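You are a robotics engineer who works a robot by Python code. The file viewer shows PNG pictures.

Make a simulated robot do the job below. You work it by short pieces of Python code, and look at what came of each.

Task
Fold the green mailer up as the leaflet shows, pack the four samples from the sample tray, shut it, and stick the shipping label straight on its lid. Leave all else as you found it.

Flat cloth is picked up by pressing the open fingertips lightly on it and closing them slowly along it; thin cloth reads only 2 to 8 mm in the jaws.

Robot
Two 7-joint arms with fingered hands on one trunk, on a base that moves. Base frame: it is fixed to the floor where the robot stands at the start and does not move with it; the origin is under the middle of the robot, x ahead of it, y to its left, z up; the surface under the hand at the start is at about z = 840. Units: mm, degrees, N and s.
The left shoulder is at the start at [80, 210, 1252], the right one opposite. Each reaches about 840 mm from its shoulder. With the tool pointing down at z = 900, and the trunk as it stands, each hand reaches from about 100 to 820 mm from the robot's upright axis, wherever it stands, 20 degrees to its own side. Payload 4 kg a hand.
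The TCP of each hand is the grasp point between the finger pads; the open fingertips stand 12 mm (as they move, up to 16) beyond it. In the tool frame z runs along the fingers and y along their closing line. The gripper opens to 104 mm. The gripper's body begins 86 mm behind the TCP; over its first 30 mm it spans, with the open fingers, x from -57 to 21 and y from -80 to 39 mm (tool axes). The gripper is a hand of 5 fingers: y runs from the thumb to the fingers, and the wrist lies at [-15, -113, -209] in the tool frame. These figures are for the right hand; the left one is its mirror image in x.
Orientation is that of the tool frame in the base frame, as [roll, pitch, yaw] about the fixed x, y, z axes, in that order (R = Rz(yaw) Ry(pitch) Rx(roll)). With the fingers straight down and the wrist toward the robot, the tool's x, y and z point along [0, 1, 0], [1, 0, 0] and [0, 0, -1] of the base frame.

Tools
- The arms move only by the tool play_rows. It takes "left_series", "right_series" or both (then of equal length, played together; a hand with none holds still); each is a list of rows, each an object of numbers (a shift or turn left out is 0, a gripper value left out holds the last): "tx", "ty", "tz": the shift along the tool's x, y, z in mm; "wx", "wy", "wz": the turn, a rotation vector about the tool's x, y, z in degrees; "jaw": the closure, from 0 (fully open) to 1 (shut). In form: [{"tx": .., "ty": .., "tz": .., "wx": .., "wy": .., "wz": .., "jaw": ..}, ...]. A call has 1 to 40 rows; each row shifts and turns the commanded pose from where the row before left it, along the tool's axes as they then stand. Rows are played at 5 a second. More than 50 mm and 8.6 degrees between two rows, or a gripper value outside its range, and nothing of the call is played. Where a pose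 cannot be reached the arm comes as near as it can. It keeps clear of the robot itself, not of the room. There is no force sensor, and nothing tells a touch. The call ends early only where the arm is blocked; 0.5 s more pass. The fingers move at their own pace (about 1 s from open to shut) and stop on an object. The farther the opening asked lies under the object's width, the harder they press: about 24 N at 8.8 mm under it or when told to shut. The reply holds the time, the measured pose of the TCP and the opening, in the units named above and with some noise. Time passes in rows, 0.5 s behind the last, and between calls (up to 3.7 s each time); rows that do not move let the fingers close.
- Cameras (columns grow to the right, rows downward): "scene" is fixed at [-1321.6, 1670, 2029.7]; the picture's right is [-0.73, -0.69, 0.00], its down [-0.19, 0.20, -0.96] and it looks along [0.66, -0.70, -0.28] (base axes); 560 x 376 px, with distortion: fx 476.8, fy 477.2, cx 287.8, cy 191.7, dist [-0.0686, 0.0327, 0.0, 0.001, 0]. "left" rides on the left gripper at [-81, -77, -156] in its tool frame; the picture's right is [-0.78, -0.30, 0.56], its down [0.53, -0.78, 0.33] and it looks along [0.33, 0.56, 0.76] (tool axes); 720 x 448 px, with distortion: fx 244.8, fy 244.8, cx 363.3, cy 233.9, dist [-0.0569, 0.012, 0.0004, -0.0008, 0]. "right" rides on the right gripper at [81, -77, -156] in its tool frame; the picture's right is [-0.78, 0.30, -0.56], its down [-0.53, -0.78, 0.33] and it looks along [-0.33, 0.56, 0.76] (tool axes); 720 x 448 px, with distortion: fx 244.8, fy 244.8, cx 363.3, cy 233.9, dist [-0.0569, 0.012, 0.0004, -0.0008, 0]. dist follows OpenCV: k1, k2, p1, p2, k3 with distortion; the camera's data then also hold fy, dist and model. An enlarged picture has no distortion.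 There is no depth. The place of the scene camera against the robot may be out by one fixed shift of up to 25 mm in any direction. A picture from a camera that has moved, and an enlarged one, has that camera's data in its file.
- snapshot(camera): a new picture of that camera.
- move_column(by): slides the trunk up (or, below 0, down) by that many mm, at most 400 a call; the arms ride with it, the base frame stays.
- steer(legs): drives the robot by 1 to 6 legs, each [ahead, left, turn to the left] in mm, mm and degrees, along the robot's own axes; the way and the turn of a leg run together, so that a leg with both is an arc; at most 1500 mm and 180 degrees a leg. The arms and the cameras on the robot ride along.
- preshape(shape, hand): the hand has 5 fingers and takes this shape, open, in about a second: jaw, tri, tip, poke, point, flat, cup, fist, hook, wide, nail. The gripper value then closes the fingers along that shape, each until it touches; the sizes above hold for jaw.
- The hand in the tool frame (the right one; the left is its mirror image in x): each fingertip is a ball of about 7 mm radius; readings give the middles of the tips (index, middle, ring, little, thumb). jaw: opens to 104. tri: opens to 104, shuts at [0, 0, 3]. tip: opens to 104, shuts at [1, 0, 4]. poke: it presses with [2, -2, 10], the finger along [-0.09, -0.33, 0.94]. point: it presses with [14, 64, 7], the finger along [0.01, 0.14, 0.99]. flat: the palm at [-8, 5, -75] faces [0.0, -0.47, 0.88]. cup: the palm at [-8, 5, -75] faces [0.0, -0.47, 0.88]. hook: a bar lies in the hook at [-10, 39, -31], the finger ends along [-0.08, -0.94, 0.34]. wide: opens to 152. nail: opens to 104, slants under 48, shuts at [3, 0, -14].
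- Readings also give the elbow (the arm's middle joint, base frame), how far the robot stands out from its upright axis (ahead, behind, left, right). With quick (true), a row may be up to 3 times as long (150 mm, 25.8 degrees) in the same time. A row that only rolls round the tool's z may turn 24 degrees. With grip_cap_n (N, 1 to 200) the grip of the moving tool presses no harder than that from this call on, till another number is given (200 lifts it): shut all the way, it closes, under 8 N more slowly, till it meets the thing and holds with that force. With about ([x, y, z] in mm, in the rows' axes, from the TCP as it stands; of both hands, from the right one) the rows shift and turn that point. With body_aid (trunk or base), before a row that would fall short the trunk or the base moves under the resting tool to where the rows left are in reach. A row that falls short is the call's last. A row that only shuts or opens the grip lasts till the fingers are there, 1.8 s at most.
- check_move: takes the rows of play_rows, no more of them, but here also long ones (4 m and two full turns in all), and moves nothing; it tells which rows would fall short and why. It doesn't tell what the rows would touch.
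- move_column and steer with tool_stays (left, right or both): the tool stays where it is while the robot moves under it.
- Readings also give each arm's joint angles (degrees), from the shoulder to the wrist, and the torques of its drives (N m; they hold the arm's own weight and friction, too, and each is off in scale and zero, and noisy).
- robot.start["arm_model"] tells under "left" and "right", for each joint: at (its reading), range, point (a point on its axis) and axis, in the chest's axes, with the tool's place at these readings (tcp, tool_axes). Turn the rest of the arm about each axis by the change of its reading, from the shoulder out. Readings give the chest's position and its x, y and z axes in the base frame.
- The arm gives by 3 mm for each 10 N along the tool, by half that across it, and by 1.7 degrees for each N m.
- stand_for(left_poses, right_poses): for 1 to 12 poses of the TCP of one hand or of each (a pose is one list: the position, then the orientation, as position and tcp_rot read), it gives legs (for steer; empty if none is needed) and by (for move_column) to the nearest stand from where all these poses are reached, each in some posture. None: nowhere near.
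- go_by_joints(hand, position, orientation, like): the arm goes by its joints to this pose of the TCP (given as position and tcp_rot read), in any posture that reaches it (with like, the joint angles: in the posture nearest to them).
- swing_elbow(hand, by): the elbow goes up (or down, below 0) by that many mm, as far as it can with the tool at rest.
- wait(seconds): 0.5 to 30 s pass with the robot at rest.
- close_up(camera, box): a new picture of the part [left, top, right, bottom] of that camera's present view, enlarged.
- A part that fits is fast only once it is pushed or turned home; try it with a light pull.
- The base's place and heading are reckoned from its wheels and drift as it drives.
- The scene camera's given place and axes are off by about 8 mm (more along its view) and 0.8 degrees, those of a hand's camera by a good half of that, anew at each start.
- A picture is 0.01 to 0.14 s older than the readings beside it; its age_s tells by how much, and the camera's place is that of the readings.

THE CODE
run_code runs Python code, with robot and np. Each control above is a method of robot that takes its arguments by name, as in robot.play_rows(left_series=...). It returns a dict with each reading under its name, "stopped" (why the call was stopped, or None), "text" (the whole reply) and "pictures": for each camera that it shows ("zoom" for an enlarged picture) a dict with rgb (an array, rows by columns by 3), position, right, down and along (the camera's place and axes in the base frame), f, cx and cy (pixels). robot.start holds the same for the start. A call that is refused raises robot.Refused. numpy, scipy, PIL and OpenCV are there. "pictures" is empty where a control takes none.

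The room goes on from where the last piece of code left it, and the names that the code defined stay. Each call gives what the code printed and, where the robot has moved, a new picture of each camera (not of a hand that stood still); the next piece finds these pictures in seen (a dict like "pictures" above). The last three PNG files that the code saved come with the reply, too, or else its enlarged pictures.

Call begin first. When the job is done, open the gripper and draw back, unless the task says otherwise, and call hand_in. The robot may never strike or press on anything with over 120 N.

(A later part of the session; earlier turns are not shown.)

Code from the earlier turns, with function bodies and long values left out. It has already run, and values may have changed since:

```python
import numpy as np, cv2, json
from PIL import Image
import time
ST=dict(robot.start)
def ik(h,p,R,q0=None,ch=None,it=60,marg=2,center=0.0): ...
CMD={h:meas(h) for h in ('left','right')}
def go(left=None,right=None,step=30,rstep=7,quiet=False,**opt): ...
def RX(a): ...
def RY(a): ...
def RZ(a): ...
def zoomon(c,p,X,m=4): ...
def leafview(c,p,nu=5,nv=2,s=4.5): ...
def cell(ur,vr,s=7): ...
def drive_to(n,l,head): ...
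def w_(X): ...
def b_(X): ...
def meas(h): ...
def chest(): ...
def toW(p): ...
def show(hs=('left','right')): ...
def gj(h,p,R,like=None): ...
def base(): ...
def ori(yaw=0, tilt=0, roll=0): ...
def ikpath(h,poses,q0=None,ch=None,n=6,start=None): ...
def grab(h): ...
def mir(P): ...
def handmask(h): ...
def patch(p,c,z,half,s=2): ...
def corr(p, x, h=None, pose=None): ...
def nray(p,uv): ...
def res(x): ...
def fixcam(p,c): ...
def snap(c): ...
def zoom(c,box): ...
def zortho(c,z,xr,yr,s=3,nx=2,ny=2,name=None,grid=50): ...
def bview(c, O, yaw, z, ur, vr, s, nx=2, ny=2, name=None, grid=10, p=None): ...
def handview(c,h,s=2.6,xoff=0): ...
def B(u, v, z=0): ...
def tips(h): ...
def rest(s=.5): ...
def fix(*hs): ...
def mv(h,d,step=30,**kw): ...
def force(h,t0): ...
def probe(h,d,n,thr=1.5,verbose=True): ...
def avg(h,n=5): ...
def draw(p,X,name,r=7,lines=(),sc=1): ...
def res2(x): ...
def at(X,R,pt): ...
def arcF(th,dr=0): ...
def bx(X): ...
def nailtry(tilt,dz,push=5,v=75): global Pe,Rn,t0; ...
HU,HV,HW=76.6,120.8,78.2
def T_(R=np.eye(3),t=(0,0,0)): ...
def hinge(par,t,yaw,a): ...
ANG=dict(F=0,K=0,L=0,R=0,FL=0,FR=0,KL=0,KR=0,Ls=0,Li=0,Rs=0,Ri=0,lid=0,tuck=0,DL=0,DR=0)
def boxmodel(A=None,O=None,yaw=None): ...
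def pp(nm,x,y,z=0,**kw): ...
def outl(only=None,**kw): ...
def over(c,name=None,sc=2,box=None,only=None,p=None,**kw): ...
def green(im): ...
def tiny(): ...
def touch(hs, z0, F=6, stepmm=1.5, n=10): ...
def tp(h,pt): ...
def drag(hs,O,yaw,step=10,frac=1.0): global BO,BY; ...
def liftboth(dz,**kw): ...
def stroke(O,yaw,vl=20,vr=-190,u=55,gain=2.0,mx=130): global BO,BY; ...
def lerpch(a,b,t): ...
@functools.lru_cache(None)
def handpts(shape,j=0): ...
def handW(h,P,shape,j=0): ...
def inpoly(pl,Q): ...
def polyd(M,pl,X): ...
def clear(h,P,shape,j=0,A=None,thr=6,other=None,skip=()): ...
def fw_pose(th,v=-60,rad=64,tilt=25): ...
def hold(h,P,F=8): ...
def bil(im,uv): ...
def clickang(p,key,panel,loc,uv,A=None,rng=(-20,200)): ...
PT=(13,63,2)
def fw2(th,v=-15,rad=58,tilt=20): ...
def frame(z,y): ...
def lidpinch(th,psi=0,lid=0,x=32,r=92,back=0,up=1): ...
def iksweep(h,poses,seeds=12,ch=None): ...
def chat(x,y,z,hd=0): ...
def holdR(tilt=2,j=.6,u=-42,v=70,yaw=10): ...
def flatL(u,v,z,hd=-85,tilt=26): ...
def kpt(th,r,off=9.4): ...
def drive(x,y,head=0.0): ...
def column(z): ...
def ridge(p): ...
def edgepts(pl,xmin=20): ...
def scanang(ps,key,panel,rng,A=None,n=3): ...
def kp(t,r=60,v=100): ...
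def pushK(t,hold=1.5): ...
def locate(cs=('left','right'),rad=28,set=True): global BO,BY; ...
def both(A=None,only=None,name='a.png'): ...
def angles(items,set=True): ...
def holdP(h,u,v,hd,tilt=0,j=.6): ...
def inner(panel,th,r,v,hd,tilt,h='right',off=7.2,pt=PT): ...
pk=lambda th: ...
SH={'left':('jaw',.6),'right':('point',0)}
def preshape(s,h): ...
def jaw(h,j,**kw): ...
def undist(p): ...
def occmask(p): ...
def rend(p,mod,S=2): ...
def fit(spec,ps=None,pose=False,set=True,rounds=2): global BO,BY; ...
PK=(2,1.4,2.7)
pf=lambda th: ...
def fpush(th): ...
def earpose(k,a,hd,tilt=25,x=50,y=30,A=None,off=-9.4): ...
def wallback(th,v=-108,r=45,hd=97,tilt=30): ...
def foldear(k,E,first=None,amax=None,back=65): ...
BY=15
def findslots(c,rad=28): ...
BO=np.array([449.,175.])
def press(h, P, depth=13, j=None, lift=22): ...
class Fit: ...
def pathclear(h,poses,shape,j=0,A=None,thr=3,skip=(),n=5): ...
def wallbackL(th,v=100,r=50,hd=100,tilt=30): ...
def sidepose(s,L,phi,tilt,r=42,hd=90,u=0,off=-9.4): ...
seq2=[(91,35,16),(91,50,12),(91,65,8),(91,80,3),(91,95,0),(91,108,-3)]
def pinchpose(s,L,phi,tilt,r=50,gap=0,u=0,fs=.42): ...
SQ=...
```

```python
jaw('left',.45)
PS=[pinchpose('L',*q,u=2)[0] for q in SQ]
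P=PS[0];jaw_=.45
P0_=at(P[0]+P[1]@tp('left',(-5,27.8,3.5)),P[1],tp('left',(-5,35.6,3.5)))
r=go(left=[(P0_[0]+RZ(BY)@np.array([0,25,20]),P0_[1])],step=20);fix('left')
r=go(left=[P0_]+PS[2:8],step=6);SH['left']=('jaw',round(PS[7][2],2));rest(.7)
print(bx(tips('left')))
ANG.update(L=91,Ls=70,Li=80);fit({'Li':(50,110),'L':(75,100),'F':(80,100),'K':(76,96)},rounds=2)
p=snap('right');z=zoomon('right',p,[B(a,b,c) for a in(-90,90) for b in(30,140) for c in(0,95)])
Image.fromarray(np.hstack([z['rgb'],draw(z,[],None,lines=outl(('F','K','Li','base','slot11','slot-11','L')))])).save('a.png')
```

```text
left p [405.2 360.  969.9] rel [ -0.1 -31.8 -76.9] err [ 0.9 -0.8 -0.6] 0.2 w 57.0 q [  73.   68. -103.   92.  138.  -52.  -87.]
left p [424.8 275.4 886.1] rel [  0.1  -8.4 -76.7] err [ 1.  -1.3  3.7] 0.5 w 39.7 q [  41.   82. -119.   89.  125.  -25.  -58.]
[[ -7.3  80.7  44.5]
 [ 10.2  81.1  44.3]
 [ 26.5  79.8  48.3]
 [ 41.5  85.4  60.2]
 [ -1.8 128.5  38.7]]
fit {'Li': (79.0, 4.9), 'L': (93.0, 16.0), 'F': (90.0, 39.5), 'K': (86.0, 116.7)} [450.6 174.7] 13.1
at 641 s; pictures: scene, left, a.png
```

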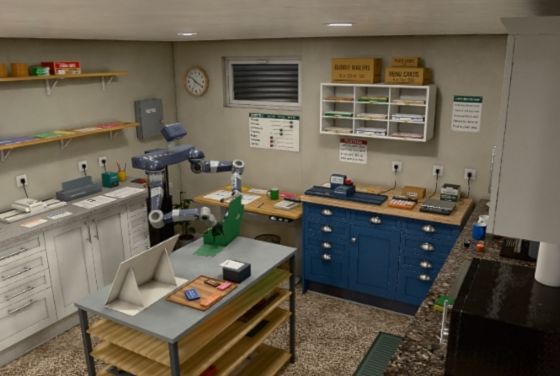

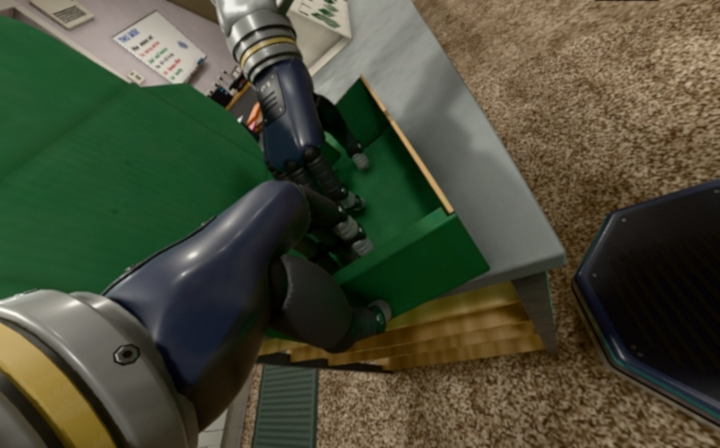

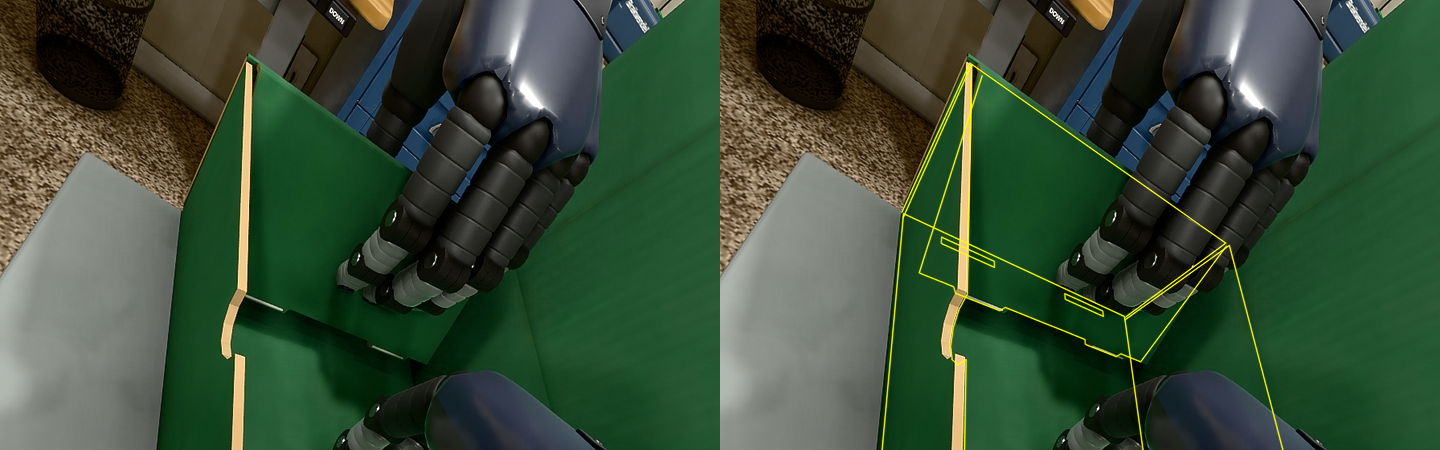

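```python
PS=[pinchpose('L',*q,u=0)[0] for q in[(91,160,5,55,0),(91,170,2,58,0),(91,180,0,60,0)]]
r=go(left=PS,step=4);rest(.7);print(bx(tips('left')),ST['left_grip_width'])
z1=zoomon('right',p,[B(a,b,c) for a in(-90,90) for b in(60,140) for c in(0,85)])
jaw('left',1);rest(1);print(bx(tips('left')),ST['left_grip_width'])
z2=zoomon('right',p,[B(a,b,c) for a in(-90,90) for b in(60,140) for c in(0,85)])
Image.fromarray(np.hstack([z1['rgb'],z2['rgb']])).save('a.png')
```

```text
left p [422.2 286.5 875.7] rel [  0.4  -0.6 -76.6] err [ 3.  -1.5 11. ] 0.8 w 23.1 q [  34.   90. -126.   89.  126.  -22.  -51.]
[[ -7.2 100.1  33.8]
 [  7.9  99.6  33.8]
 [ 25.1  99.7  36. ]
 [ 40.8  97.6  47.8]
 [ -2.4 127.4  35.7]] 23.0
[[ -7.2 100.1  33.7]
 [  7.9  99.6  33.8]
 [ 25.   99.7  36. ]
 [ 40.7  97.5  47.9]
 [ -2.4 127.4  35.7]] 22.8
at 645 s; pictures: scene, left, a.png
```

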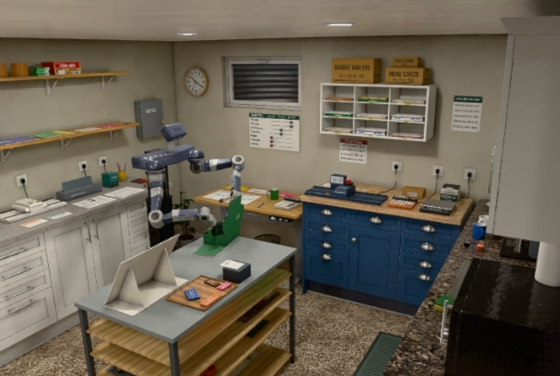

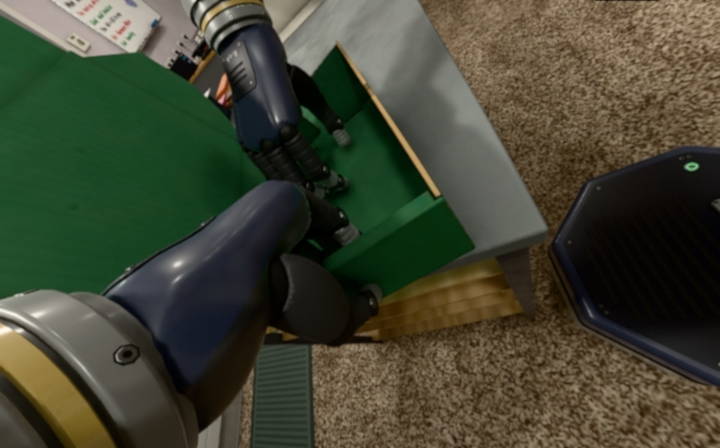

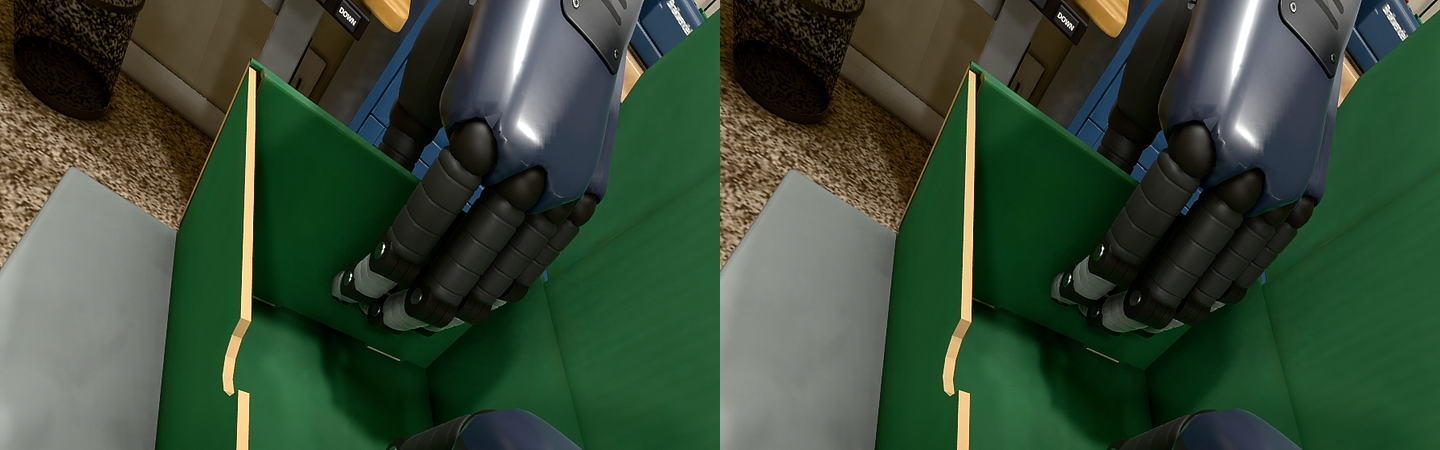

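```python
for i in range(5):
    mv('left',[0,0,3.5],step=2,quiet=True);print(round(meas('left')[0][2]-CMD['left'][0][2],1),ST['left_grip_width'],bx(tips('left'))[[0,1,4]].ravel())
p=snap('right')
z2=zoomon('right',p,[B(a,b,c) for a in(-70,70) for b in(90,125) for c in(0,20)])
Image.fromarray(np.hstack([z2['rgb'],draw(z2,[],None,lines=outl(('base','slot11','slot-11')))])).save('a.png')
```

```text
8.0 23.0 [ -7.4 100.4  34.2   7.7  99.9  34.2  -2.5 126.9  35.7]
3.2 17.1 [ -7.7 108.9  33.    7.8 108.1  32.4  -2.1 128.1  34.4]
0.9 13.0 [ -7.6 108.5  32.2   7.9 108.7  33.4  -2.8 127.5  35.6]
-0.7 11.4 [ -8.5 109.9  34.6   7.1 108.7  35.2  -3.  128.   36.8]
-3.5 9.5 [-10.1 109.7  34.8   9.6 108.4  35.2  -1.9 128.   37.5]
at 649 s; pictures: scene, left, a.png
```

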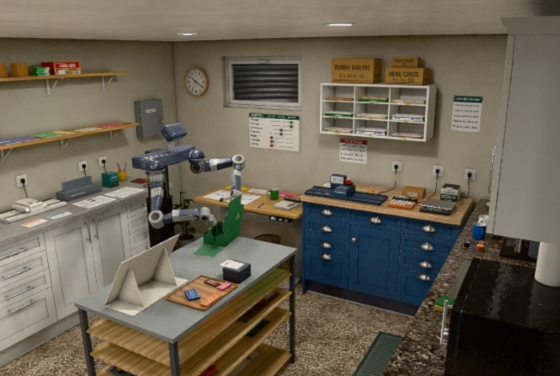

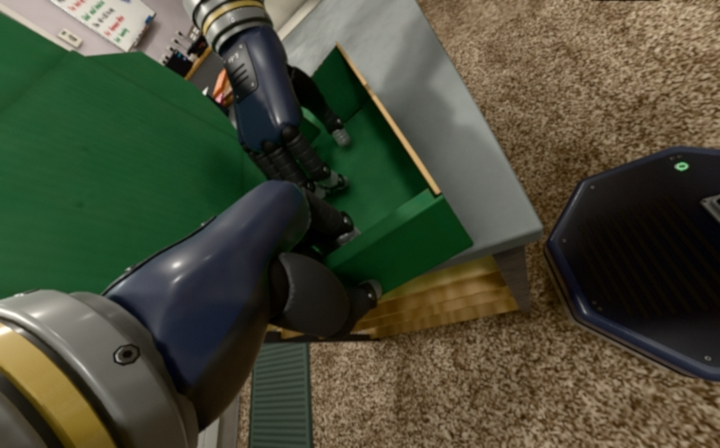

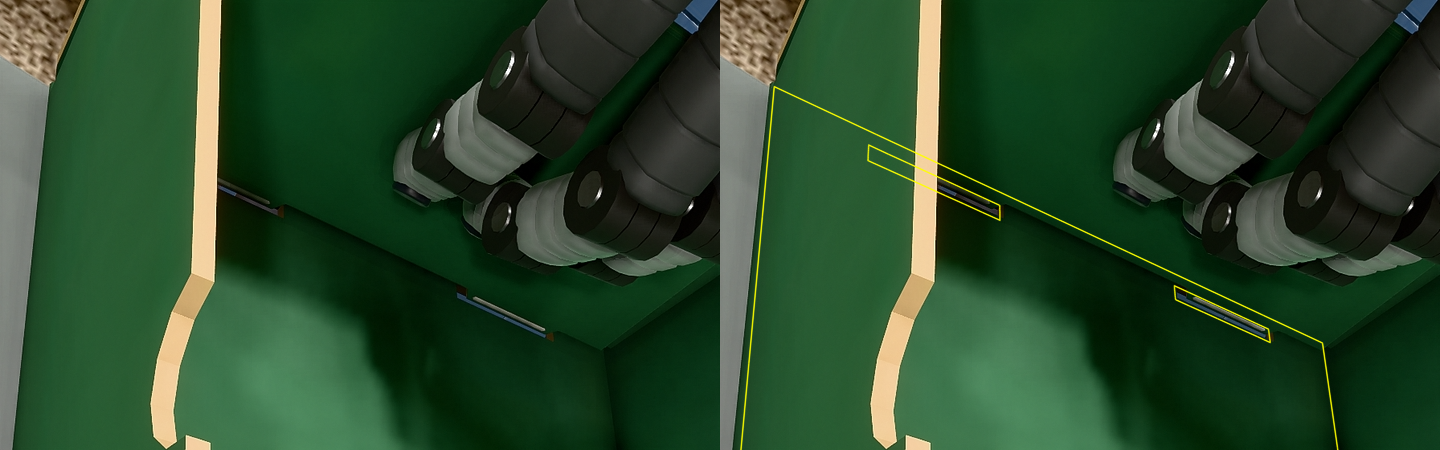

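```python
mv('left',[0,0,-8],step=2,quiet=True);rest(.5);print(round(meas('left')[0][2]-CMD['left'][0][2],1),ST['left_grip_width'])
mv('left',[0,0,3],step=2,quiet=True)
jaw('left',.8);rest(.5);jaw('left',.6);rest(1)
go(left=(CMD['left'][0]+[0,0,75],CMD['left'][1]),step=15,quiet=True)
go(left=(B(-10,150,190),ori(BY-70,0)),quiet=True);rest(2)
p=snap('right')
z2=zoomon('right',p,[B(a,b,c) for a in(-70,70) for b in(90,125) for c in(0,20)])
ANG.update(L=90,Ls=90,Li=90,FL=90,KL=90);fit({'L':(75,100),'F':(80,100),'K':(76,96),'lid':(-8,8)},rounds=2)
Image.fromarray(np.hstack([z2['rgb'],cv2.copyMakeBorder(over('left',None,sc=1),0,2,0,0,0)])).save('a.png')
```

```text
4.1 9.0
fit {'L': (88.0, 18.9), 'F': (91.0, 31.3), 'K': (87.0, 131.0), 'lid': (-3.0, 59.9)} [450.6 174.7] 13.1
at 662 s; pictures: scene, left, a.png
```

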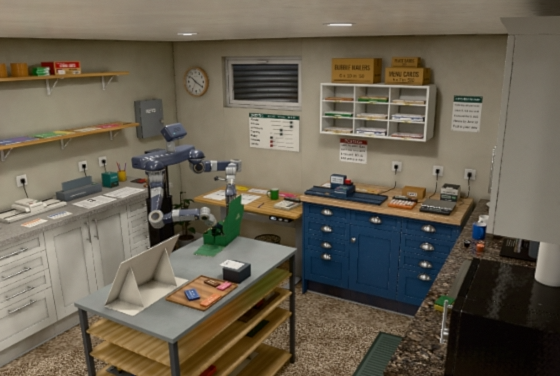

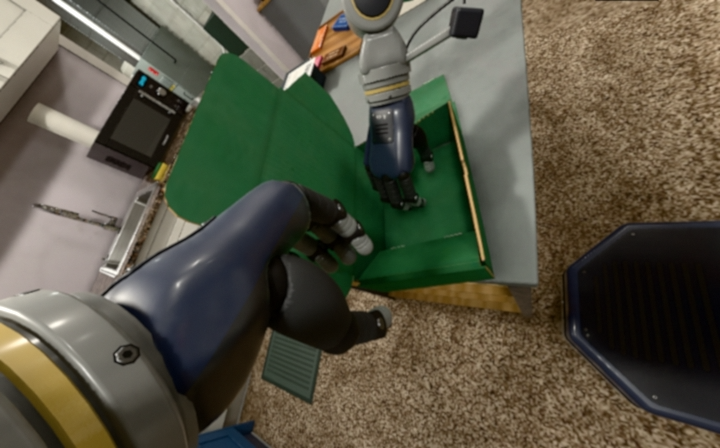

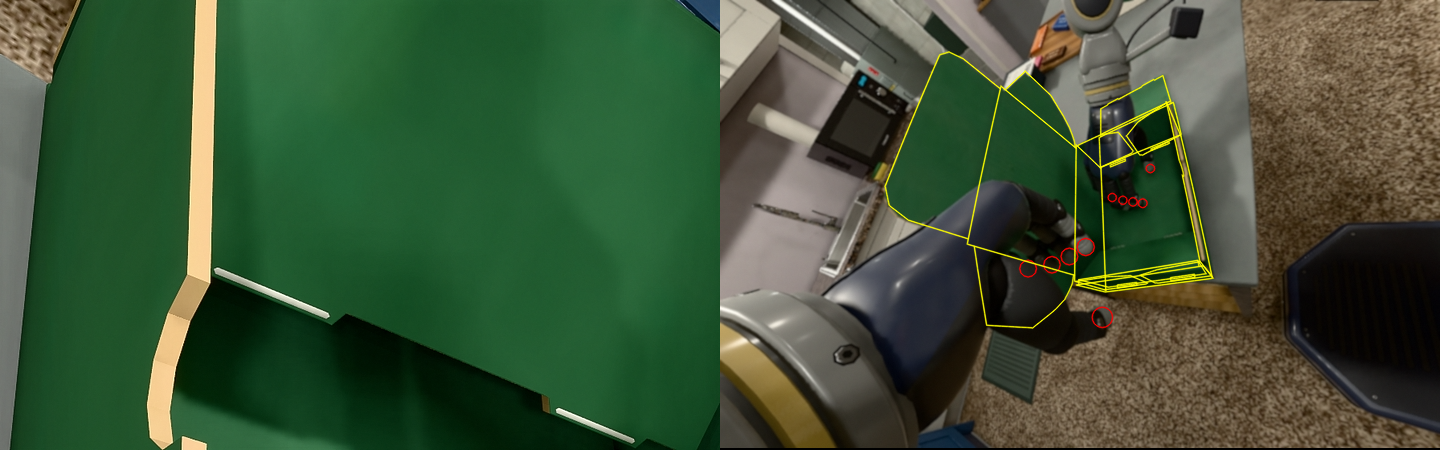

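```python
ANG.update(L=88,Ls=70,Li=80);pr=snap('right');pl=snap('left')
za=zoomon('right',pr,[B(a,b,c) for a in(-90,-55) for b in(100,130) for c in(65,92)])
zb=zoomon('left',pl,[B(a,b,c) for a in(-90,-55) for b in(100,130) for c in(65,92)])
zc=zoomon('right',pr,[B(a,b,c) for a in(-80,80) for b in(50,125) for c in(0,90)])
zd=zoomon('left',pl,[B(a,b,c) for a in(-80,80) for b in(50,125) for c in(0,90)])
F_=Fit([zc,zd]);res_=sorted([(F_.score({**ANG,'L':L,'Ls':a,'Li':t-a},BO,BY),L,a,t-a) for L in(86,88,90,92) for a in range(30,111,10) for t in range(136,168,2)],reverse=True)[:6];print(res_)
ANG.update(L=res_[0][1],Ls=res_[0][2],Li=res_[0][3])
on=('F','L','Ls','Li','FL')
Image.fromarray(np.vstack([np.hstack([za['rgb'],draw(za,[],None,lines=outl(on))]),np.hstack([draw(zb,[],None,lines=outl(on)),draw(zc,[],None,lines=outl(on))])])).save('a.png')
```

```text
[(np.float64(6235.383070879753), 88, 100, 38), (np.float64(6231.757297264463), 88, 110, 26), (np.float64(6231.306545502694), 88, 90, 48), (np.float64(6231.105438020693), 88, 110, 48), (np.float64(6230.246207103572), 88, 110, 28), (np.float64(6229.4514584467), 88, 100, 56)]
at 662 s; pictures: a.png
```

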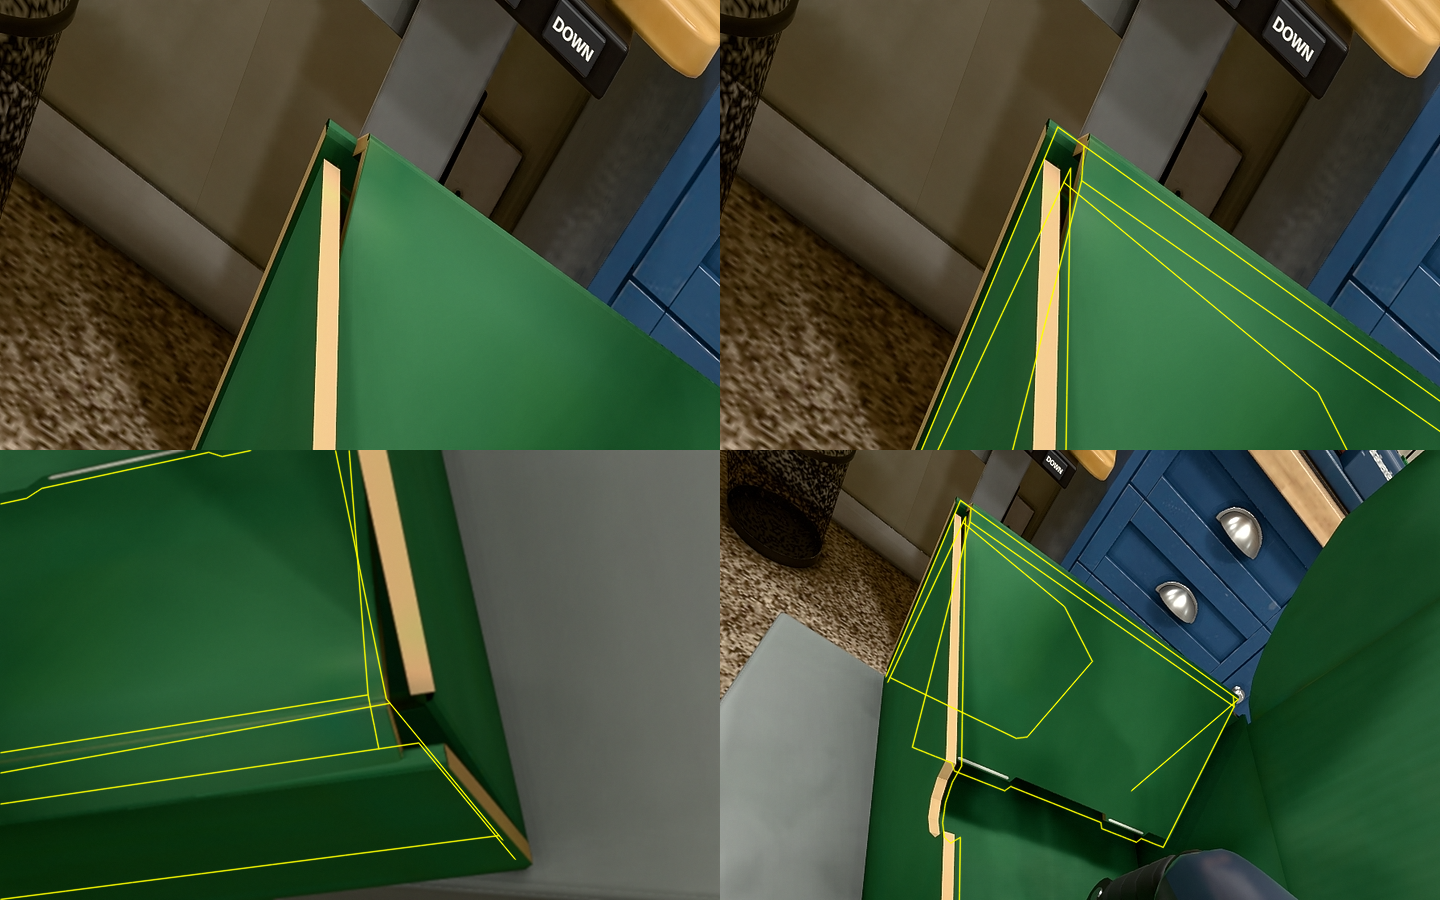

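```python
def wallpinch(s,v,z,j,u=0,tilt=0):
    sg=1 if s=='L' else -1;return (B(u,sg*v,z),ori(BY-sg*90,tilt),j)
jaw('left',.4)
P=wallpinch('L',97,40,.4,u=10);pa=[(P[0]+[0,0,75],P[1]),P[:2]];ANG.update(L=88,Ls=65,Li=80)
pathclear('left',pa,'jaw',.4)
go(left=pa[0],quiet=True);fix('left');go(left=pa[1],step=10)
go(left=[wallpinch('L',104,39,.55,u=10),wallpinch('L',110,39,.68,u=10),wallpinch('L',114,39,.77,u=10),wallpinch('L',117,40,.85,u=10)],step=3.5);rest(.7);SH['left']=('jaw',.85)
print(ST['left_grip_width'],bx(tips('left')))
pr=snap('right');z2=zoomon('right',pr,[B(a,b,c) for a in(-70,70) for b in(90,125) for c in(0,20)])
```

```text
path left [1.4] L:thumb2:3; [1.5] L:thumb2:2 Ls:thumb1:3
left p [438.6 270.4 878.5] rel [ -0.2  -0.1 -76.9] err [ 0.2 -1.1 -2. ] 0.2 w 64.4 q [ 40.  66. -98.  85.  89. -49. -38.]
left p [435.2 291.3 878.4] rel [ -0.2  -0.1 -76.8] err [ 1.3  0.3 -2.1] 0.3 w 26.4 q [ 44.  66. -99.  86.  89. -50. -40.]
17.9 [[  4.8 106.9  36.8]
 [ 21.1 104.3  36.6]
 [ 37.1 100.7  38.9]
 [ 51.7 104.3  50.2]
 [  8.6 127.6  37.2]]
at 670 s; pictures: scene, left, 1071_zoom.png
```

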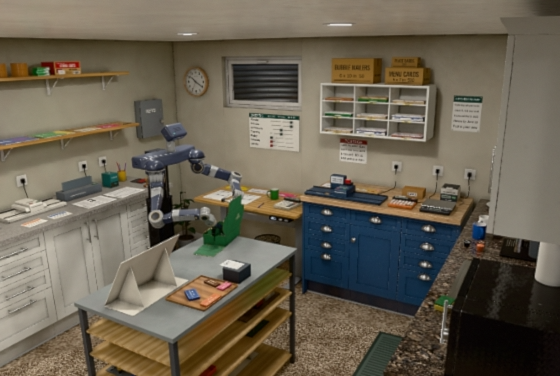

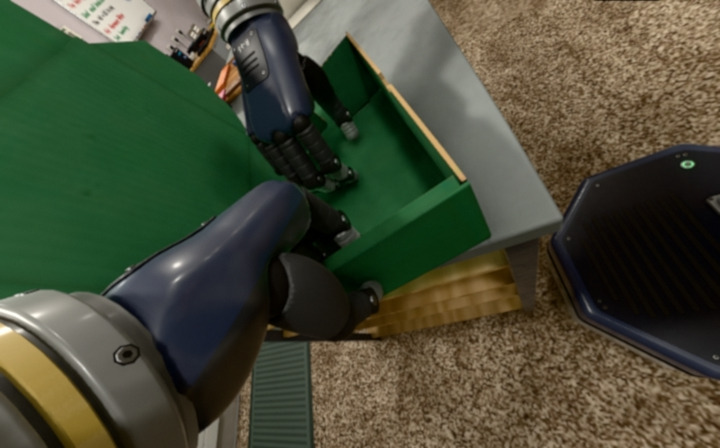

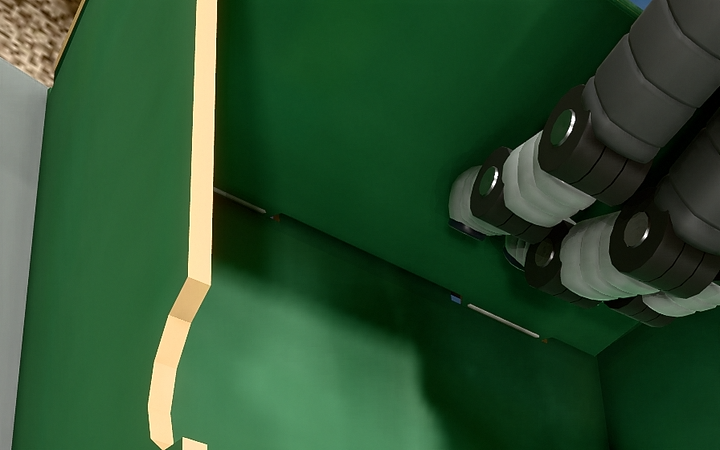

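```python
jaw('left',.89);rest(.5);print(ST['left_grip_width']);SH['left']=('jaw',.89)
mv('right',[0,0,25],step=8,quiet=True)
go(right=[(CMD['right'][0]+[0,0,90],CMD['right'][1]),([330,-60,1040],ori(30,15))],quiet=True)
O2,Y2=np.array([408.,128.]),-20
dR=RZ(Y2-BY);P=(np.r_[O2,0]+dR@(CMD['left'][0]-np.r_[BO,0]),dR@CMD['left'][1]);print(ikpath('left',[P]))
drag(('left',),O2,Y2,step=8);rest(.5);show()
fit({'K':(76,96),'F':(80,100),'KR':(75,110),'FR':(75,110)},pose=True);both()
```

```text
13.4
[(array([ 21.,  68., -89.,  62., 106., -69., -78.]), 0.0)]
want [408. 128.] -20.000000000000004
left p [457.6 233.4 880.2] rel [   0.    -0.2 -109.7] err [ 0.1 -1.2 -0.3] 0.4 w 10.2 q [ 21.  67. -88.  61. 106. -69. -78.]
right p [ 329.8  -61.2 1037. ] rel [ -0.1 -15.1  30. ] err [-0.2 -1.2 -3. ] 0.1 w 46.3 q [104.  28. -62. 129.  72. -94. -29.]
fit {'K': (81.0, 49.3), 'F': (95.0, 35.0), 'KR': (105.0, 2.1), 'FR': (86.0, 1.0)} [431.5 126. ] -8.6
at 681 s; pictures: scene, right, left, a.png
```

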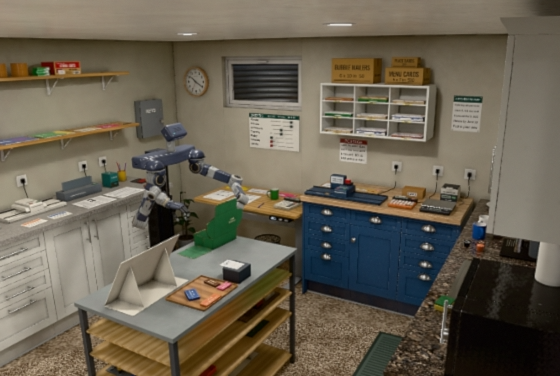

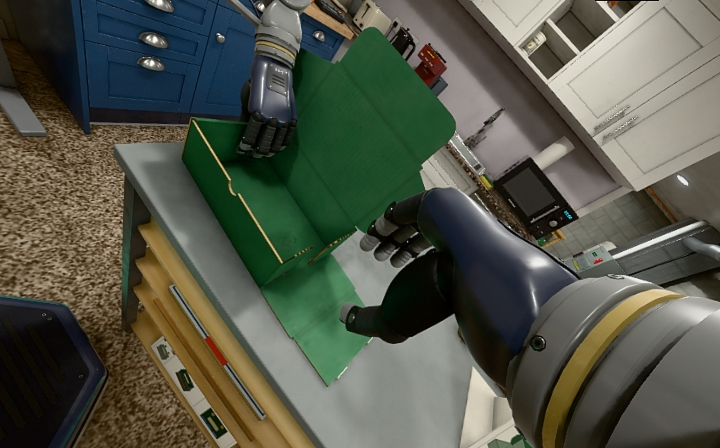

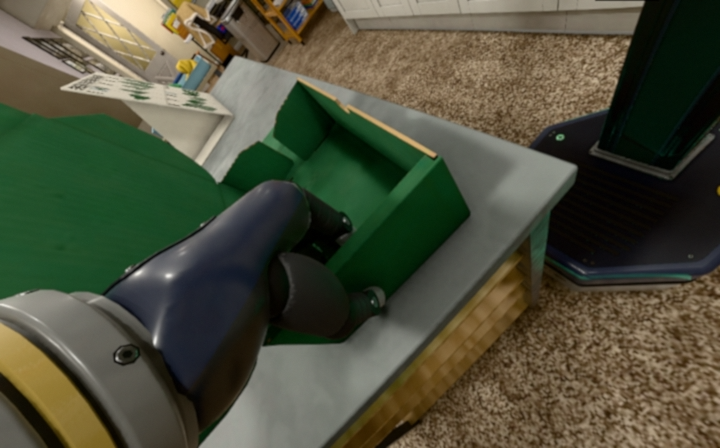

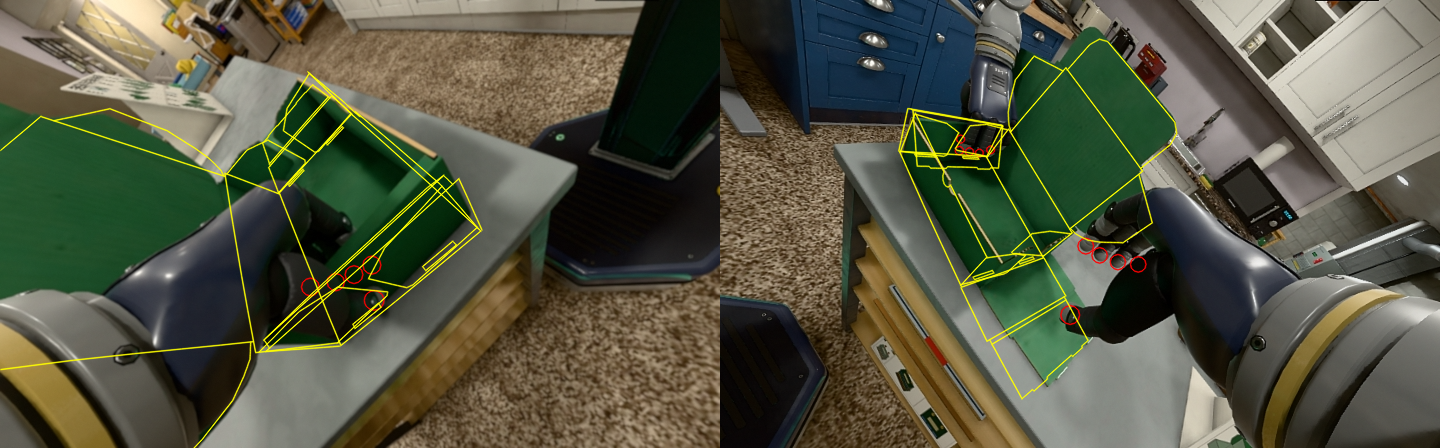

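```python
from scipy.optimize import minimize
def fitpose(ps=None,span=(25,25,10),N=150,keys=()):
    global BO,BY
    F=Fit(ps or [snap('left'),snap('right')]);rng=np.random.default_rng(1);x0=np.r_[BO,BY,[ANG[k] for k in keys]];sc=np.r_[span,[4]*len(keys)]
    f=lambda x:-F.score({**ANG,**dict(zip(keys,x[3:]))},x[:2],x[2])
    mu=x0.copy();C=np.diag((sc/1.5)**2)
    for it in range(9):
        X=np.vstack([mu,rng.multivariate_normal(mu,C,N if it<2 else N//3)]);v=np.array([f(x) for x in X]);E=X[np.argsort(v)[:max(8,len(X)//7)]]
        C=.75*((E-mu).T@(E-mu))/len(E)+.1*C+np.diag((sc*.01)**2);mu=E[:5].mean(0)
    r=minimize(f,mu,method='Nelder-Mead',options=dict(initial_simplex=np.vstack([mu,mu+np.diag(sc*.06)]),xatol=.2,fatol=.3,maxfev=150));x=r.x
    BO,BY=x[:2],float(x[2]);ANG.update({k:round(float(a),1) for k,a in zip(keys,x[3:])});print('fitpose',BO,round(BY,1),{k:ANG[k] for k in keys},round(-r.fun))
ANG.update(F=91,K=86,KR=90,FR=96,L=90,Ls=75,Li=105);BY=-5
t=time.time();fitpose(keys=('K','F'));print(time.time()-t);both()
```

```text
fitpose [439.3 117. ] -2.8 {'K': 86.4, 'F': 91.0} 1968
8.9493088722229
at 681 s; pictures: a.png
```

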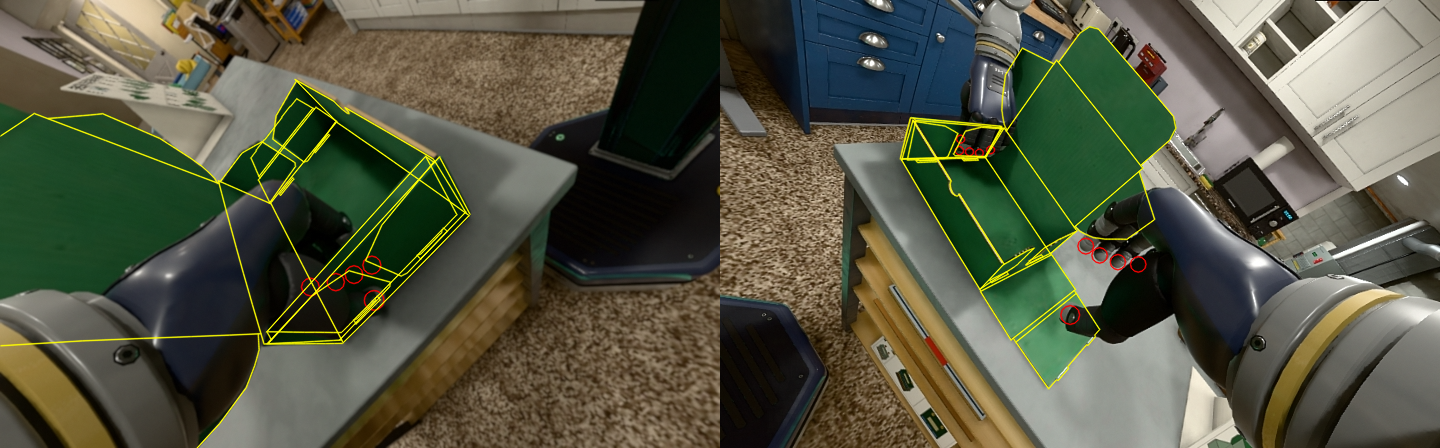

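```python
jaw('left',.84)
print(bx(CMD['left'][0]));b=bx(CMD['left'][0])
go(left=(B(b[0],117,40),ori(BY-90,0)),step=3,rstep=3);jaw('left',.88);rest(.5)
preshape('poke','right');rest();print(ST['right_fingertips'][0])
fitpose(span=(8,8,4),N=60)
print(bx(tips('left')),ST['left_grip_width'])
def toppress(s,z,u=-45,hd=20,tilt=10,v=116.5):
    h='right' if s=='L' else 'left';sg=1 if s=='L' else -1
    return at(B(u,sg*v,z),ori(BY+sg*hd,tilt),tp(h,PK))
for hd in(10,25,40,55):
  for tilt in(5,18):
    P=toppress('L',92,hd=hd,tilt=tilt);print(hd,tilt,clear('right',P,'poke',thr=5,other=('left',meas('left'),'jaw',.88)),ik('right',*P))
```

```text
[ 12.2 118.3  40. ]
left p [457.4 232.6 879.9] rel [ -0.3  -0.4 -92.9] err [ 0.  -0.7 -0.6] 0.5 w 18.2 q [ 27.  66. -92.  71. 100. -58. -59.]
[2.1, 0.7, 2.9]
fitpose [443.5 115.8] -2.2 {} 2386
[[  2.6 106.3  35.4]
 [ 19.3 106.   34.7]
 [ 36.6 106.4  39.5]
 [ 51.9 107.   50.9]
 [  9.6 128.6  37.5]] 9.5
10 5 L:index3:5 Ls:index3:0 Li:index3:3 HAND:ring1-palm:-5 (array([  87.2,  -26.6, -115.5,  109.2,  -34. ,  -76.8,    8.7]), 0.002941777986859153)
10 18 L:index3:5 Ls:index3:0 Li:index3:3 HAND:middle1-palm:5 (array([ 66.9, -56.4, -74.1, 112.6, -37. , -36.7, -20. ]), 0.030944188155934325)
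25 5 L:index3:5 Ls:index3:0 Li:index3:3 HAND:ring1-palm:-11 (array([ 22.3,  27.3, -69.7, 111.1,   5. , -82.9,  32.6]), 0.11193883497122185)
25 18 L:index3:5 Ls:index3:0 Li:index3:3 HAND:ring1-palm:-1 (array([  86. ,   -1.5, -121.3,  115.7,  -12.8,  -62.4,   12.3]), 0.026409385942902666)
40 5 L:index3:5 Ls:index3:0 Li:index3:3 HAND:little1-palm:-17 (array([ 29. ,  29. , -70.4, 110.3,  19.5, -76.5,  15.1]), 0.0015928149380680847)
40 18 L:index3:5 Ls:index3:0 Li:index3:3 HAND:ring1-palm:-6 (array([  88.4,   -4. , -111.5,  115. ,   10.6,  -63.2,  -16.2]), 0.08391873354806224)
55 5 L:index3:5 Ls:index3:0 Li:index3:3 HAND:little1-palm:-24 (array([ 32.8,  33.8, -70.8, 106.8,  36.3, -72.5,  -1.6]), 0.00404815926311196)
55 18 L:index3:5 Ls:index3:0 Li:index3:3 HAND:little1-palm:-13 (array([  97.6,  -17.9, -103.6,  110.7,   23.4,  -77.7,  -49.1]), 0.000438138332583499)
at 687 s; pictures: scene, right, left
```

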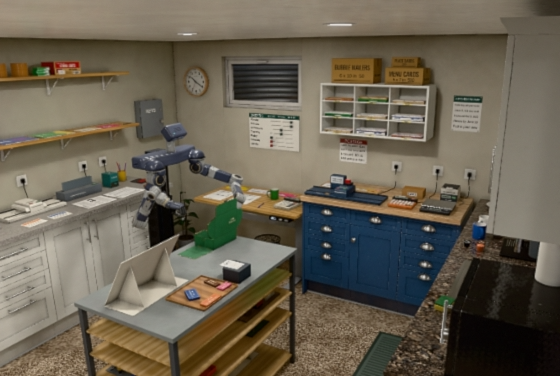

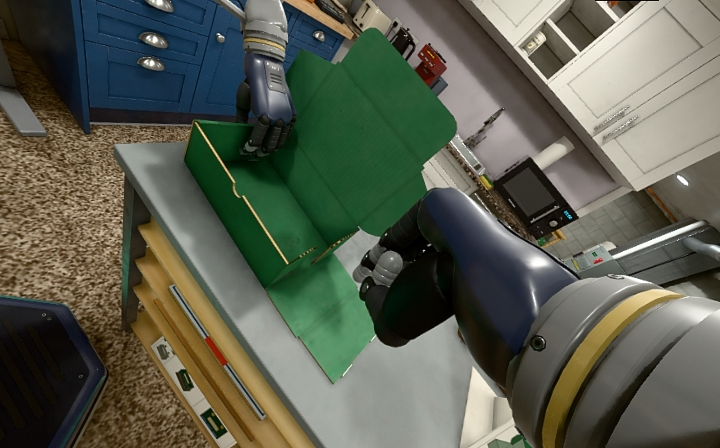

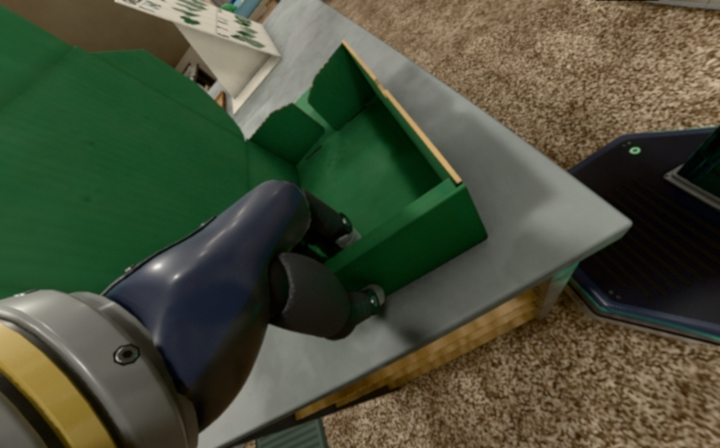

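```python
def toppress(s,z,u=-48,hd=20,tilt=10,v=116,pt=PT):
    h='right' if s=='L' else 'left';sg=1 if s=='L' else -1
    return at(B(u,sg*v,z),ori(BY+sg*hd,tilt),tp(h,pt))
for hd in(25,45,60):
  for tilt in(0,12):
    P=toppress('L',92,hd=hd,tilt=tilt);print(hd,tilt,clear('right',P,'point',thr=2,other=('left',meas('left'),'jaw',.88)),ik('right',*P,center=4))
```

```text
25 0 Ls:index3:0 (array([ 75.7, -23.2, -98.2, 121.4, -18.7, -85.6, -12.3]), 4.249921133761861e-10)
25 12 Ls:index3:0 (array([ 54.4, -38.5, -65.9, 124.2, -13.1, -59.3, -29.7]), 2.4840440197171035e-12)
45 0 Ls:index3:0 HAND:little1-index1:24 (array([ 43.3,  23.1, -74.1, 118.4,  25.3, -85.1,   1.5]), 3.4259037408958946e-12)
45 12 Ls:index3:0 (array([ 58.3, -12.8, -66.6, 121.1,  17.2, -76.1, -37.1]), 3.260547316370419e-10)
60 0 Ls:index3:0 HAND:little1-index1:10 (array([ 45.9,  34.3, -75.1, 112. ,  44.9, -80. , -11.4]), 4.770435840369238e-13)
60 12 Ls:index3:0 HAND:little1-index1:15 (array([ 60.2,  11.3, -72.9, 113.5,  41.7, -76.7, -36.1]), 1.1054106179125445e-10)
at 687 s; pictures: none, as the robot has not moved
```

```python
preshape('point','right')
P=toppress('L',104,hd=45,tilt=5);pa=[(P[0]+[-20,-30,50],P[1]),P];pathclear('right',pa,'point')
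r=go(right=pa,step=20);fix('right')
def tabzoom(c,s='L'):
    sg=1 if s=='L' else -1;return zoomon(c,snap(c),[B(a,sg*b,z) for a in(-60,60) for b in(100,122) for z in(0,12)])
za=snap('right')['rgb'];t0=np.array(ST['right_joint torques'])
for i in range(11):
    mv('right',[0,0,-3],step=3,quiet=True);F=force('right',t0)
    print(i,'cmd',round(bx(CMD['right'][0]+CMD['right'][1]@PT)[2],1),'tip',bx(tips('right')[0]),'F',F,'left',ST['left_grip_width'],bx(tips('left')[0]))
    if F[2]<-20: break
Image.fromarray(np.hstack([za,snap('left')['rgb']])).save('a.png')
```

```text
path right clear
right p [361.7 181.9 940. ] rel [-0.1 -5.1 42.7] err [-1.   0.6 -1. ] 0.2 w 0.0 q [ 55.  18. -82. 122.  24. -80.  -4.]
0 cmd 101.0 tip [-49.  116.5 102.6] F [-0.9  0.   0.7] left 9.4 [  3.4 105.8  35.9]
1 cmd 98.0 tip [-47.8 117.  101.1] F [-0.6  0.7 -0.2] left 9.4 [  3.4 105.9  35.9]
2 cmd 95.0 tip [-48.3 115.4  95.1] F [-1.   1.1  0.4] left 9.4 [  3.4 105.8  35.9]
3 cmd 92.0 tip [-49.  115.6  93.9] F [-0.4  1.1 -0.2] left 9.4 [  3.4 105.8  35.9]
4 cmd 89.0 tip [-49.7 116.3  91.6] F [-0.5  1.5  0.5] left 9.4 [  3.4 105.9  35.9]
5 cmd 86.0 tip [-48.6 116.1  89.9] F [-0.8  1.8 -0.4] left 9.3 [  3.4 105.9  35.9]
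6 cmd 83.0 tip [-48.1 117.6  86.8] F [-0.1  2.8 -3. ] left 9.3 [  3.4 105.8  35.9]
7 cmd 80.0 tip [-48.9 116.4  86. ] F [-0.7  2.7 -5.7] left 9.3 [  3.2 106.   35.9]
8 cmd 77.0 tip [-48.9 117.4  85.6] F [-0.5  1.8 -7. ] left 8.6 [  3.1 105.9  36. ]
9 cmd 74.0 tip [-47.3 120.   85.2] F [ -0.8   2.7 -10.4] left 8.5 [  3.1 105.9  36.1]
10 cmd 71.0 tip [-46.7 119.8  83.7] F [ -1.8   0.9 -13.3] left 8.4 [  3.3 105.4  36.9]
at 700 s; pictures: scene, right, a.png
```

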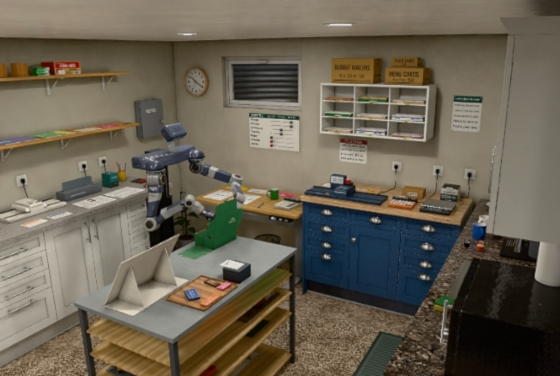

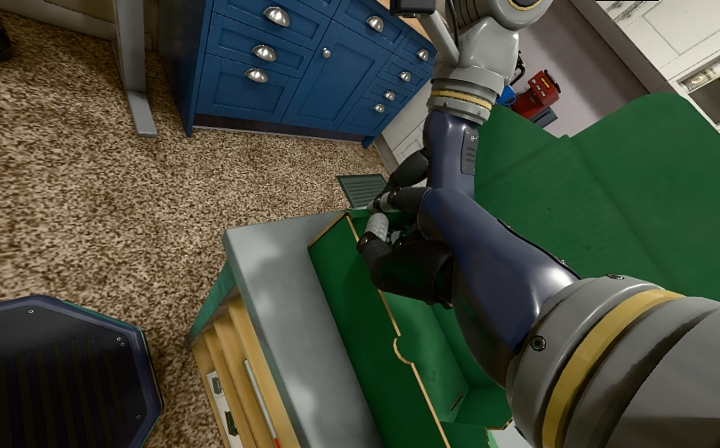

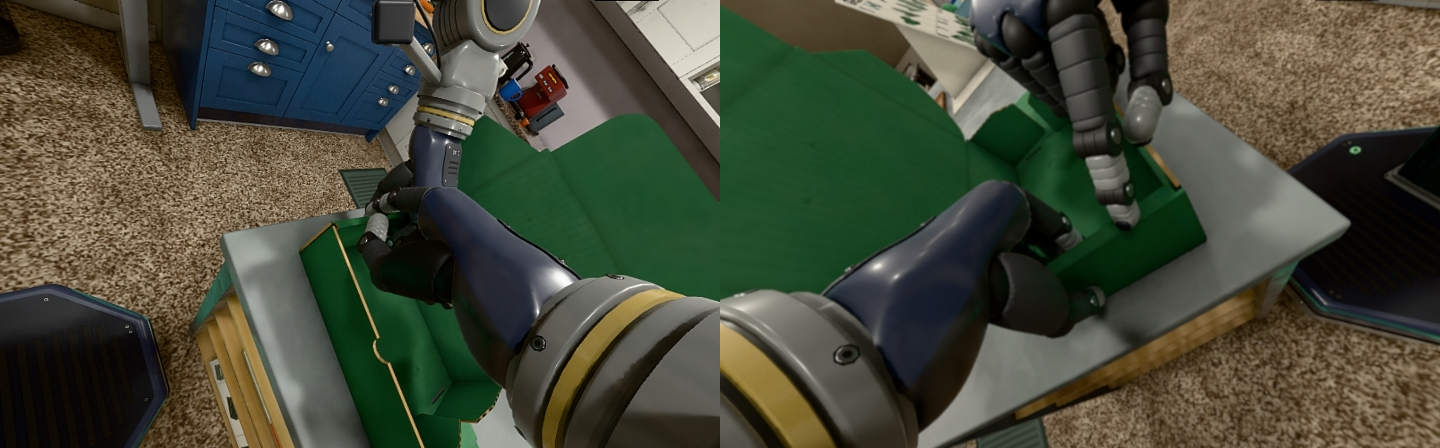

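```python
def pressdown(h,s,v,u=-48,hd=45,tilt=5,zs=(88,84,80,76,72,68)):
    go(quiet=True,step=5,**{h:[toppress(s,97,u,hd,tilt,v)]});t0=np.array(ST[h+'_joint torques']);o='left' if h=='right' else 'right'
    for z in zs:
        go(quiet=True,step=3,**{h:toppress(s,z,u,hd,tilt,v)});print(z,'tip',bx(tips(h)[0]),'F',force(h,t0),ST[o+'_grip_width'],bx(tips(o)[0]))
mv('right',[0,0,24],step=6,quiet=True)
pressdown('right','L',112.5,tilt=-3)
jaw('left',.8);rest(.5);jaw('left',.65);rest(.5)
mv('right',[0,0,35],step=5,quiet=True)
go(right=([400,90,1010],ori(50,5)),quiet=True);rest(1)
z=tabzoom('right');Image.fromarray(z['rgb']).save('a.png');print(bx(tips('left')))
```

```text
88 tip [-48.  113.   90.2] F [-1.2  1.4 -0.4] 8.4 [  5.2 105.2  35.9]
84 tip [-48.8 112.9  85.5] F [-2.3  0.6 -2.1] 8.4 [  5.  105.2  35.9]
80 tip [-49.8 113.7  87.1] F [-2.4  1.3 -7.4] 8.4 [  4.9 105.3  35.9]
76 tip [-48.7 113.9  87.1] F [ -1.4   1.1 -13.3] 8.4 [  4.8 105.7  36. ]
72 tip [-49.2 118.5  85.8] F [ -3.4  -1.  -15.3] 13.5 [  4.8 104.5  36.4]
68 tip [-50.  116.5  84.5] F [ -3.   -0.9 -20.6] 13.4 [  4.7 104.7  36.6]
[[  4.9  92.9  34.2]
 [ 20.9  92.2  33. ]
 [ 38.4  91.3  37.2]
 [ 53.1  88.9  49.4]
 [ 10.6 143.5  34. ]]
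at 715 s; pictures: scene, right, left, a.png
```

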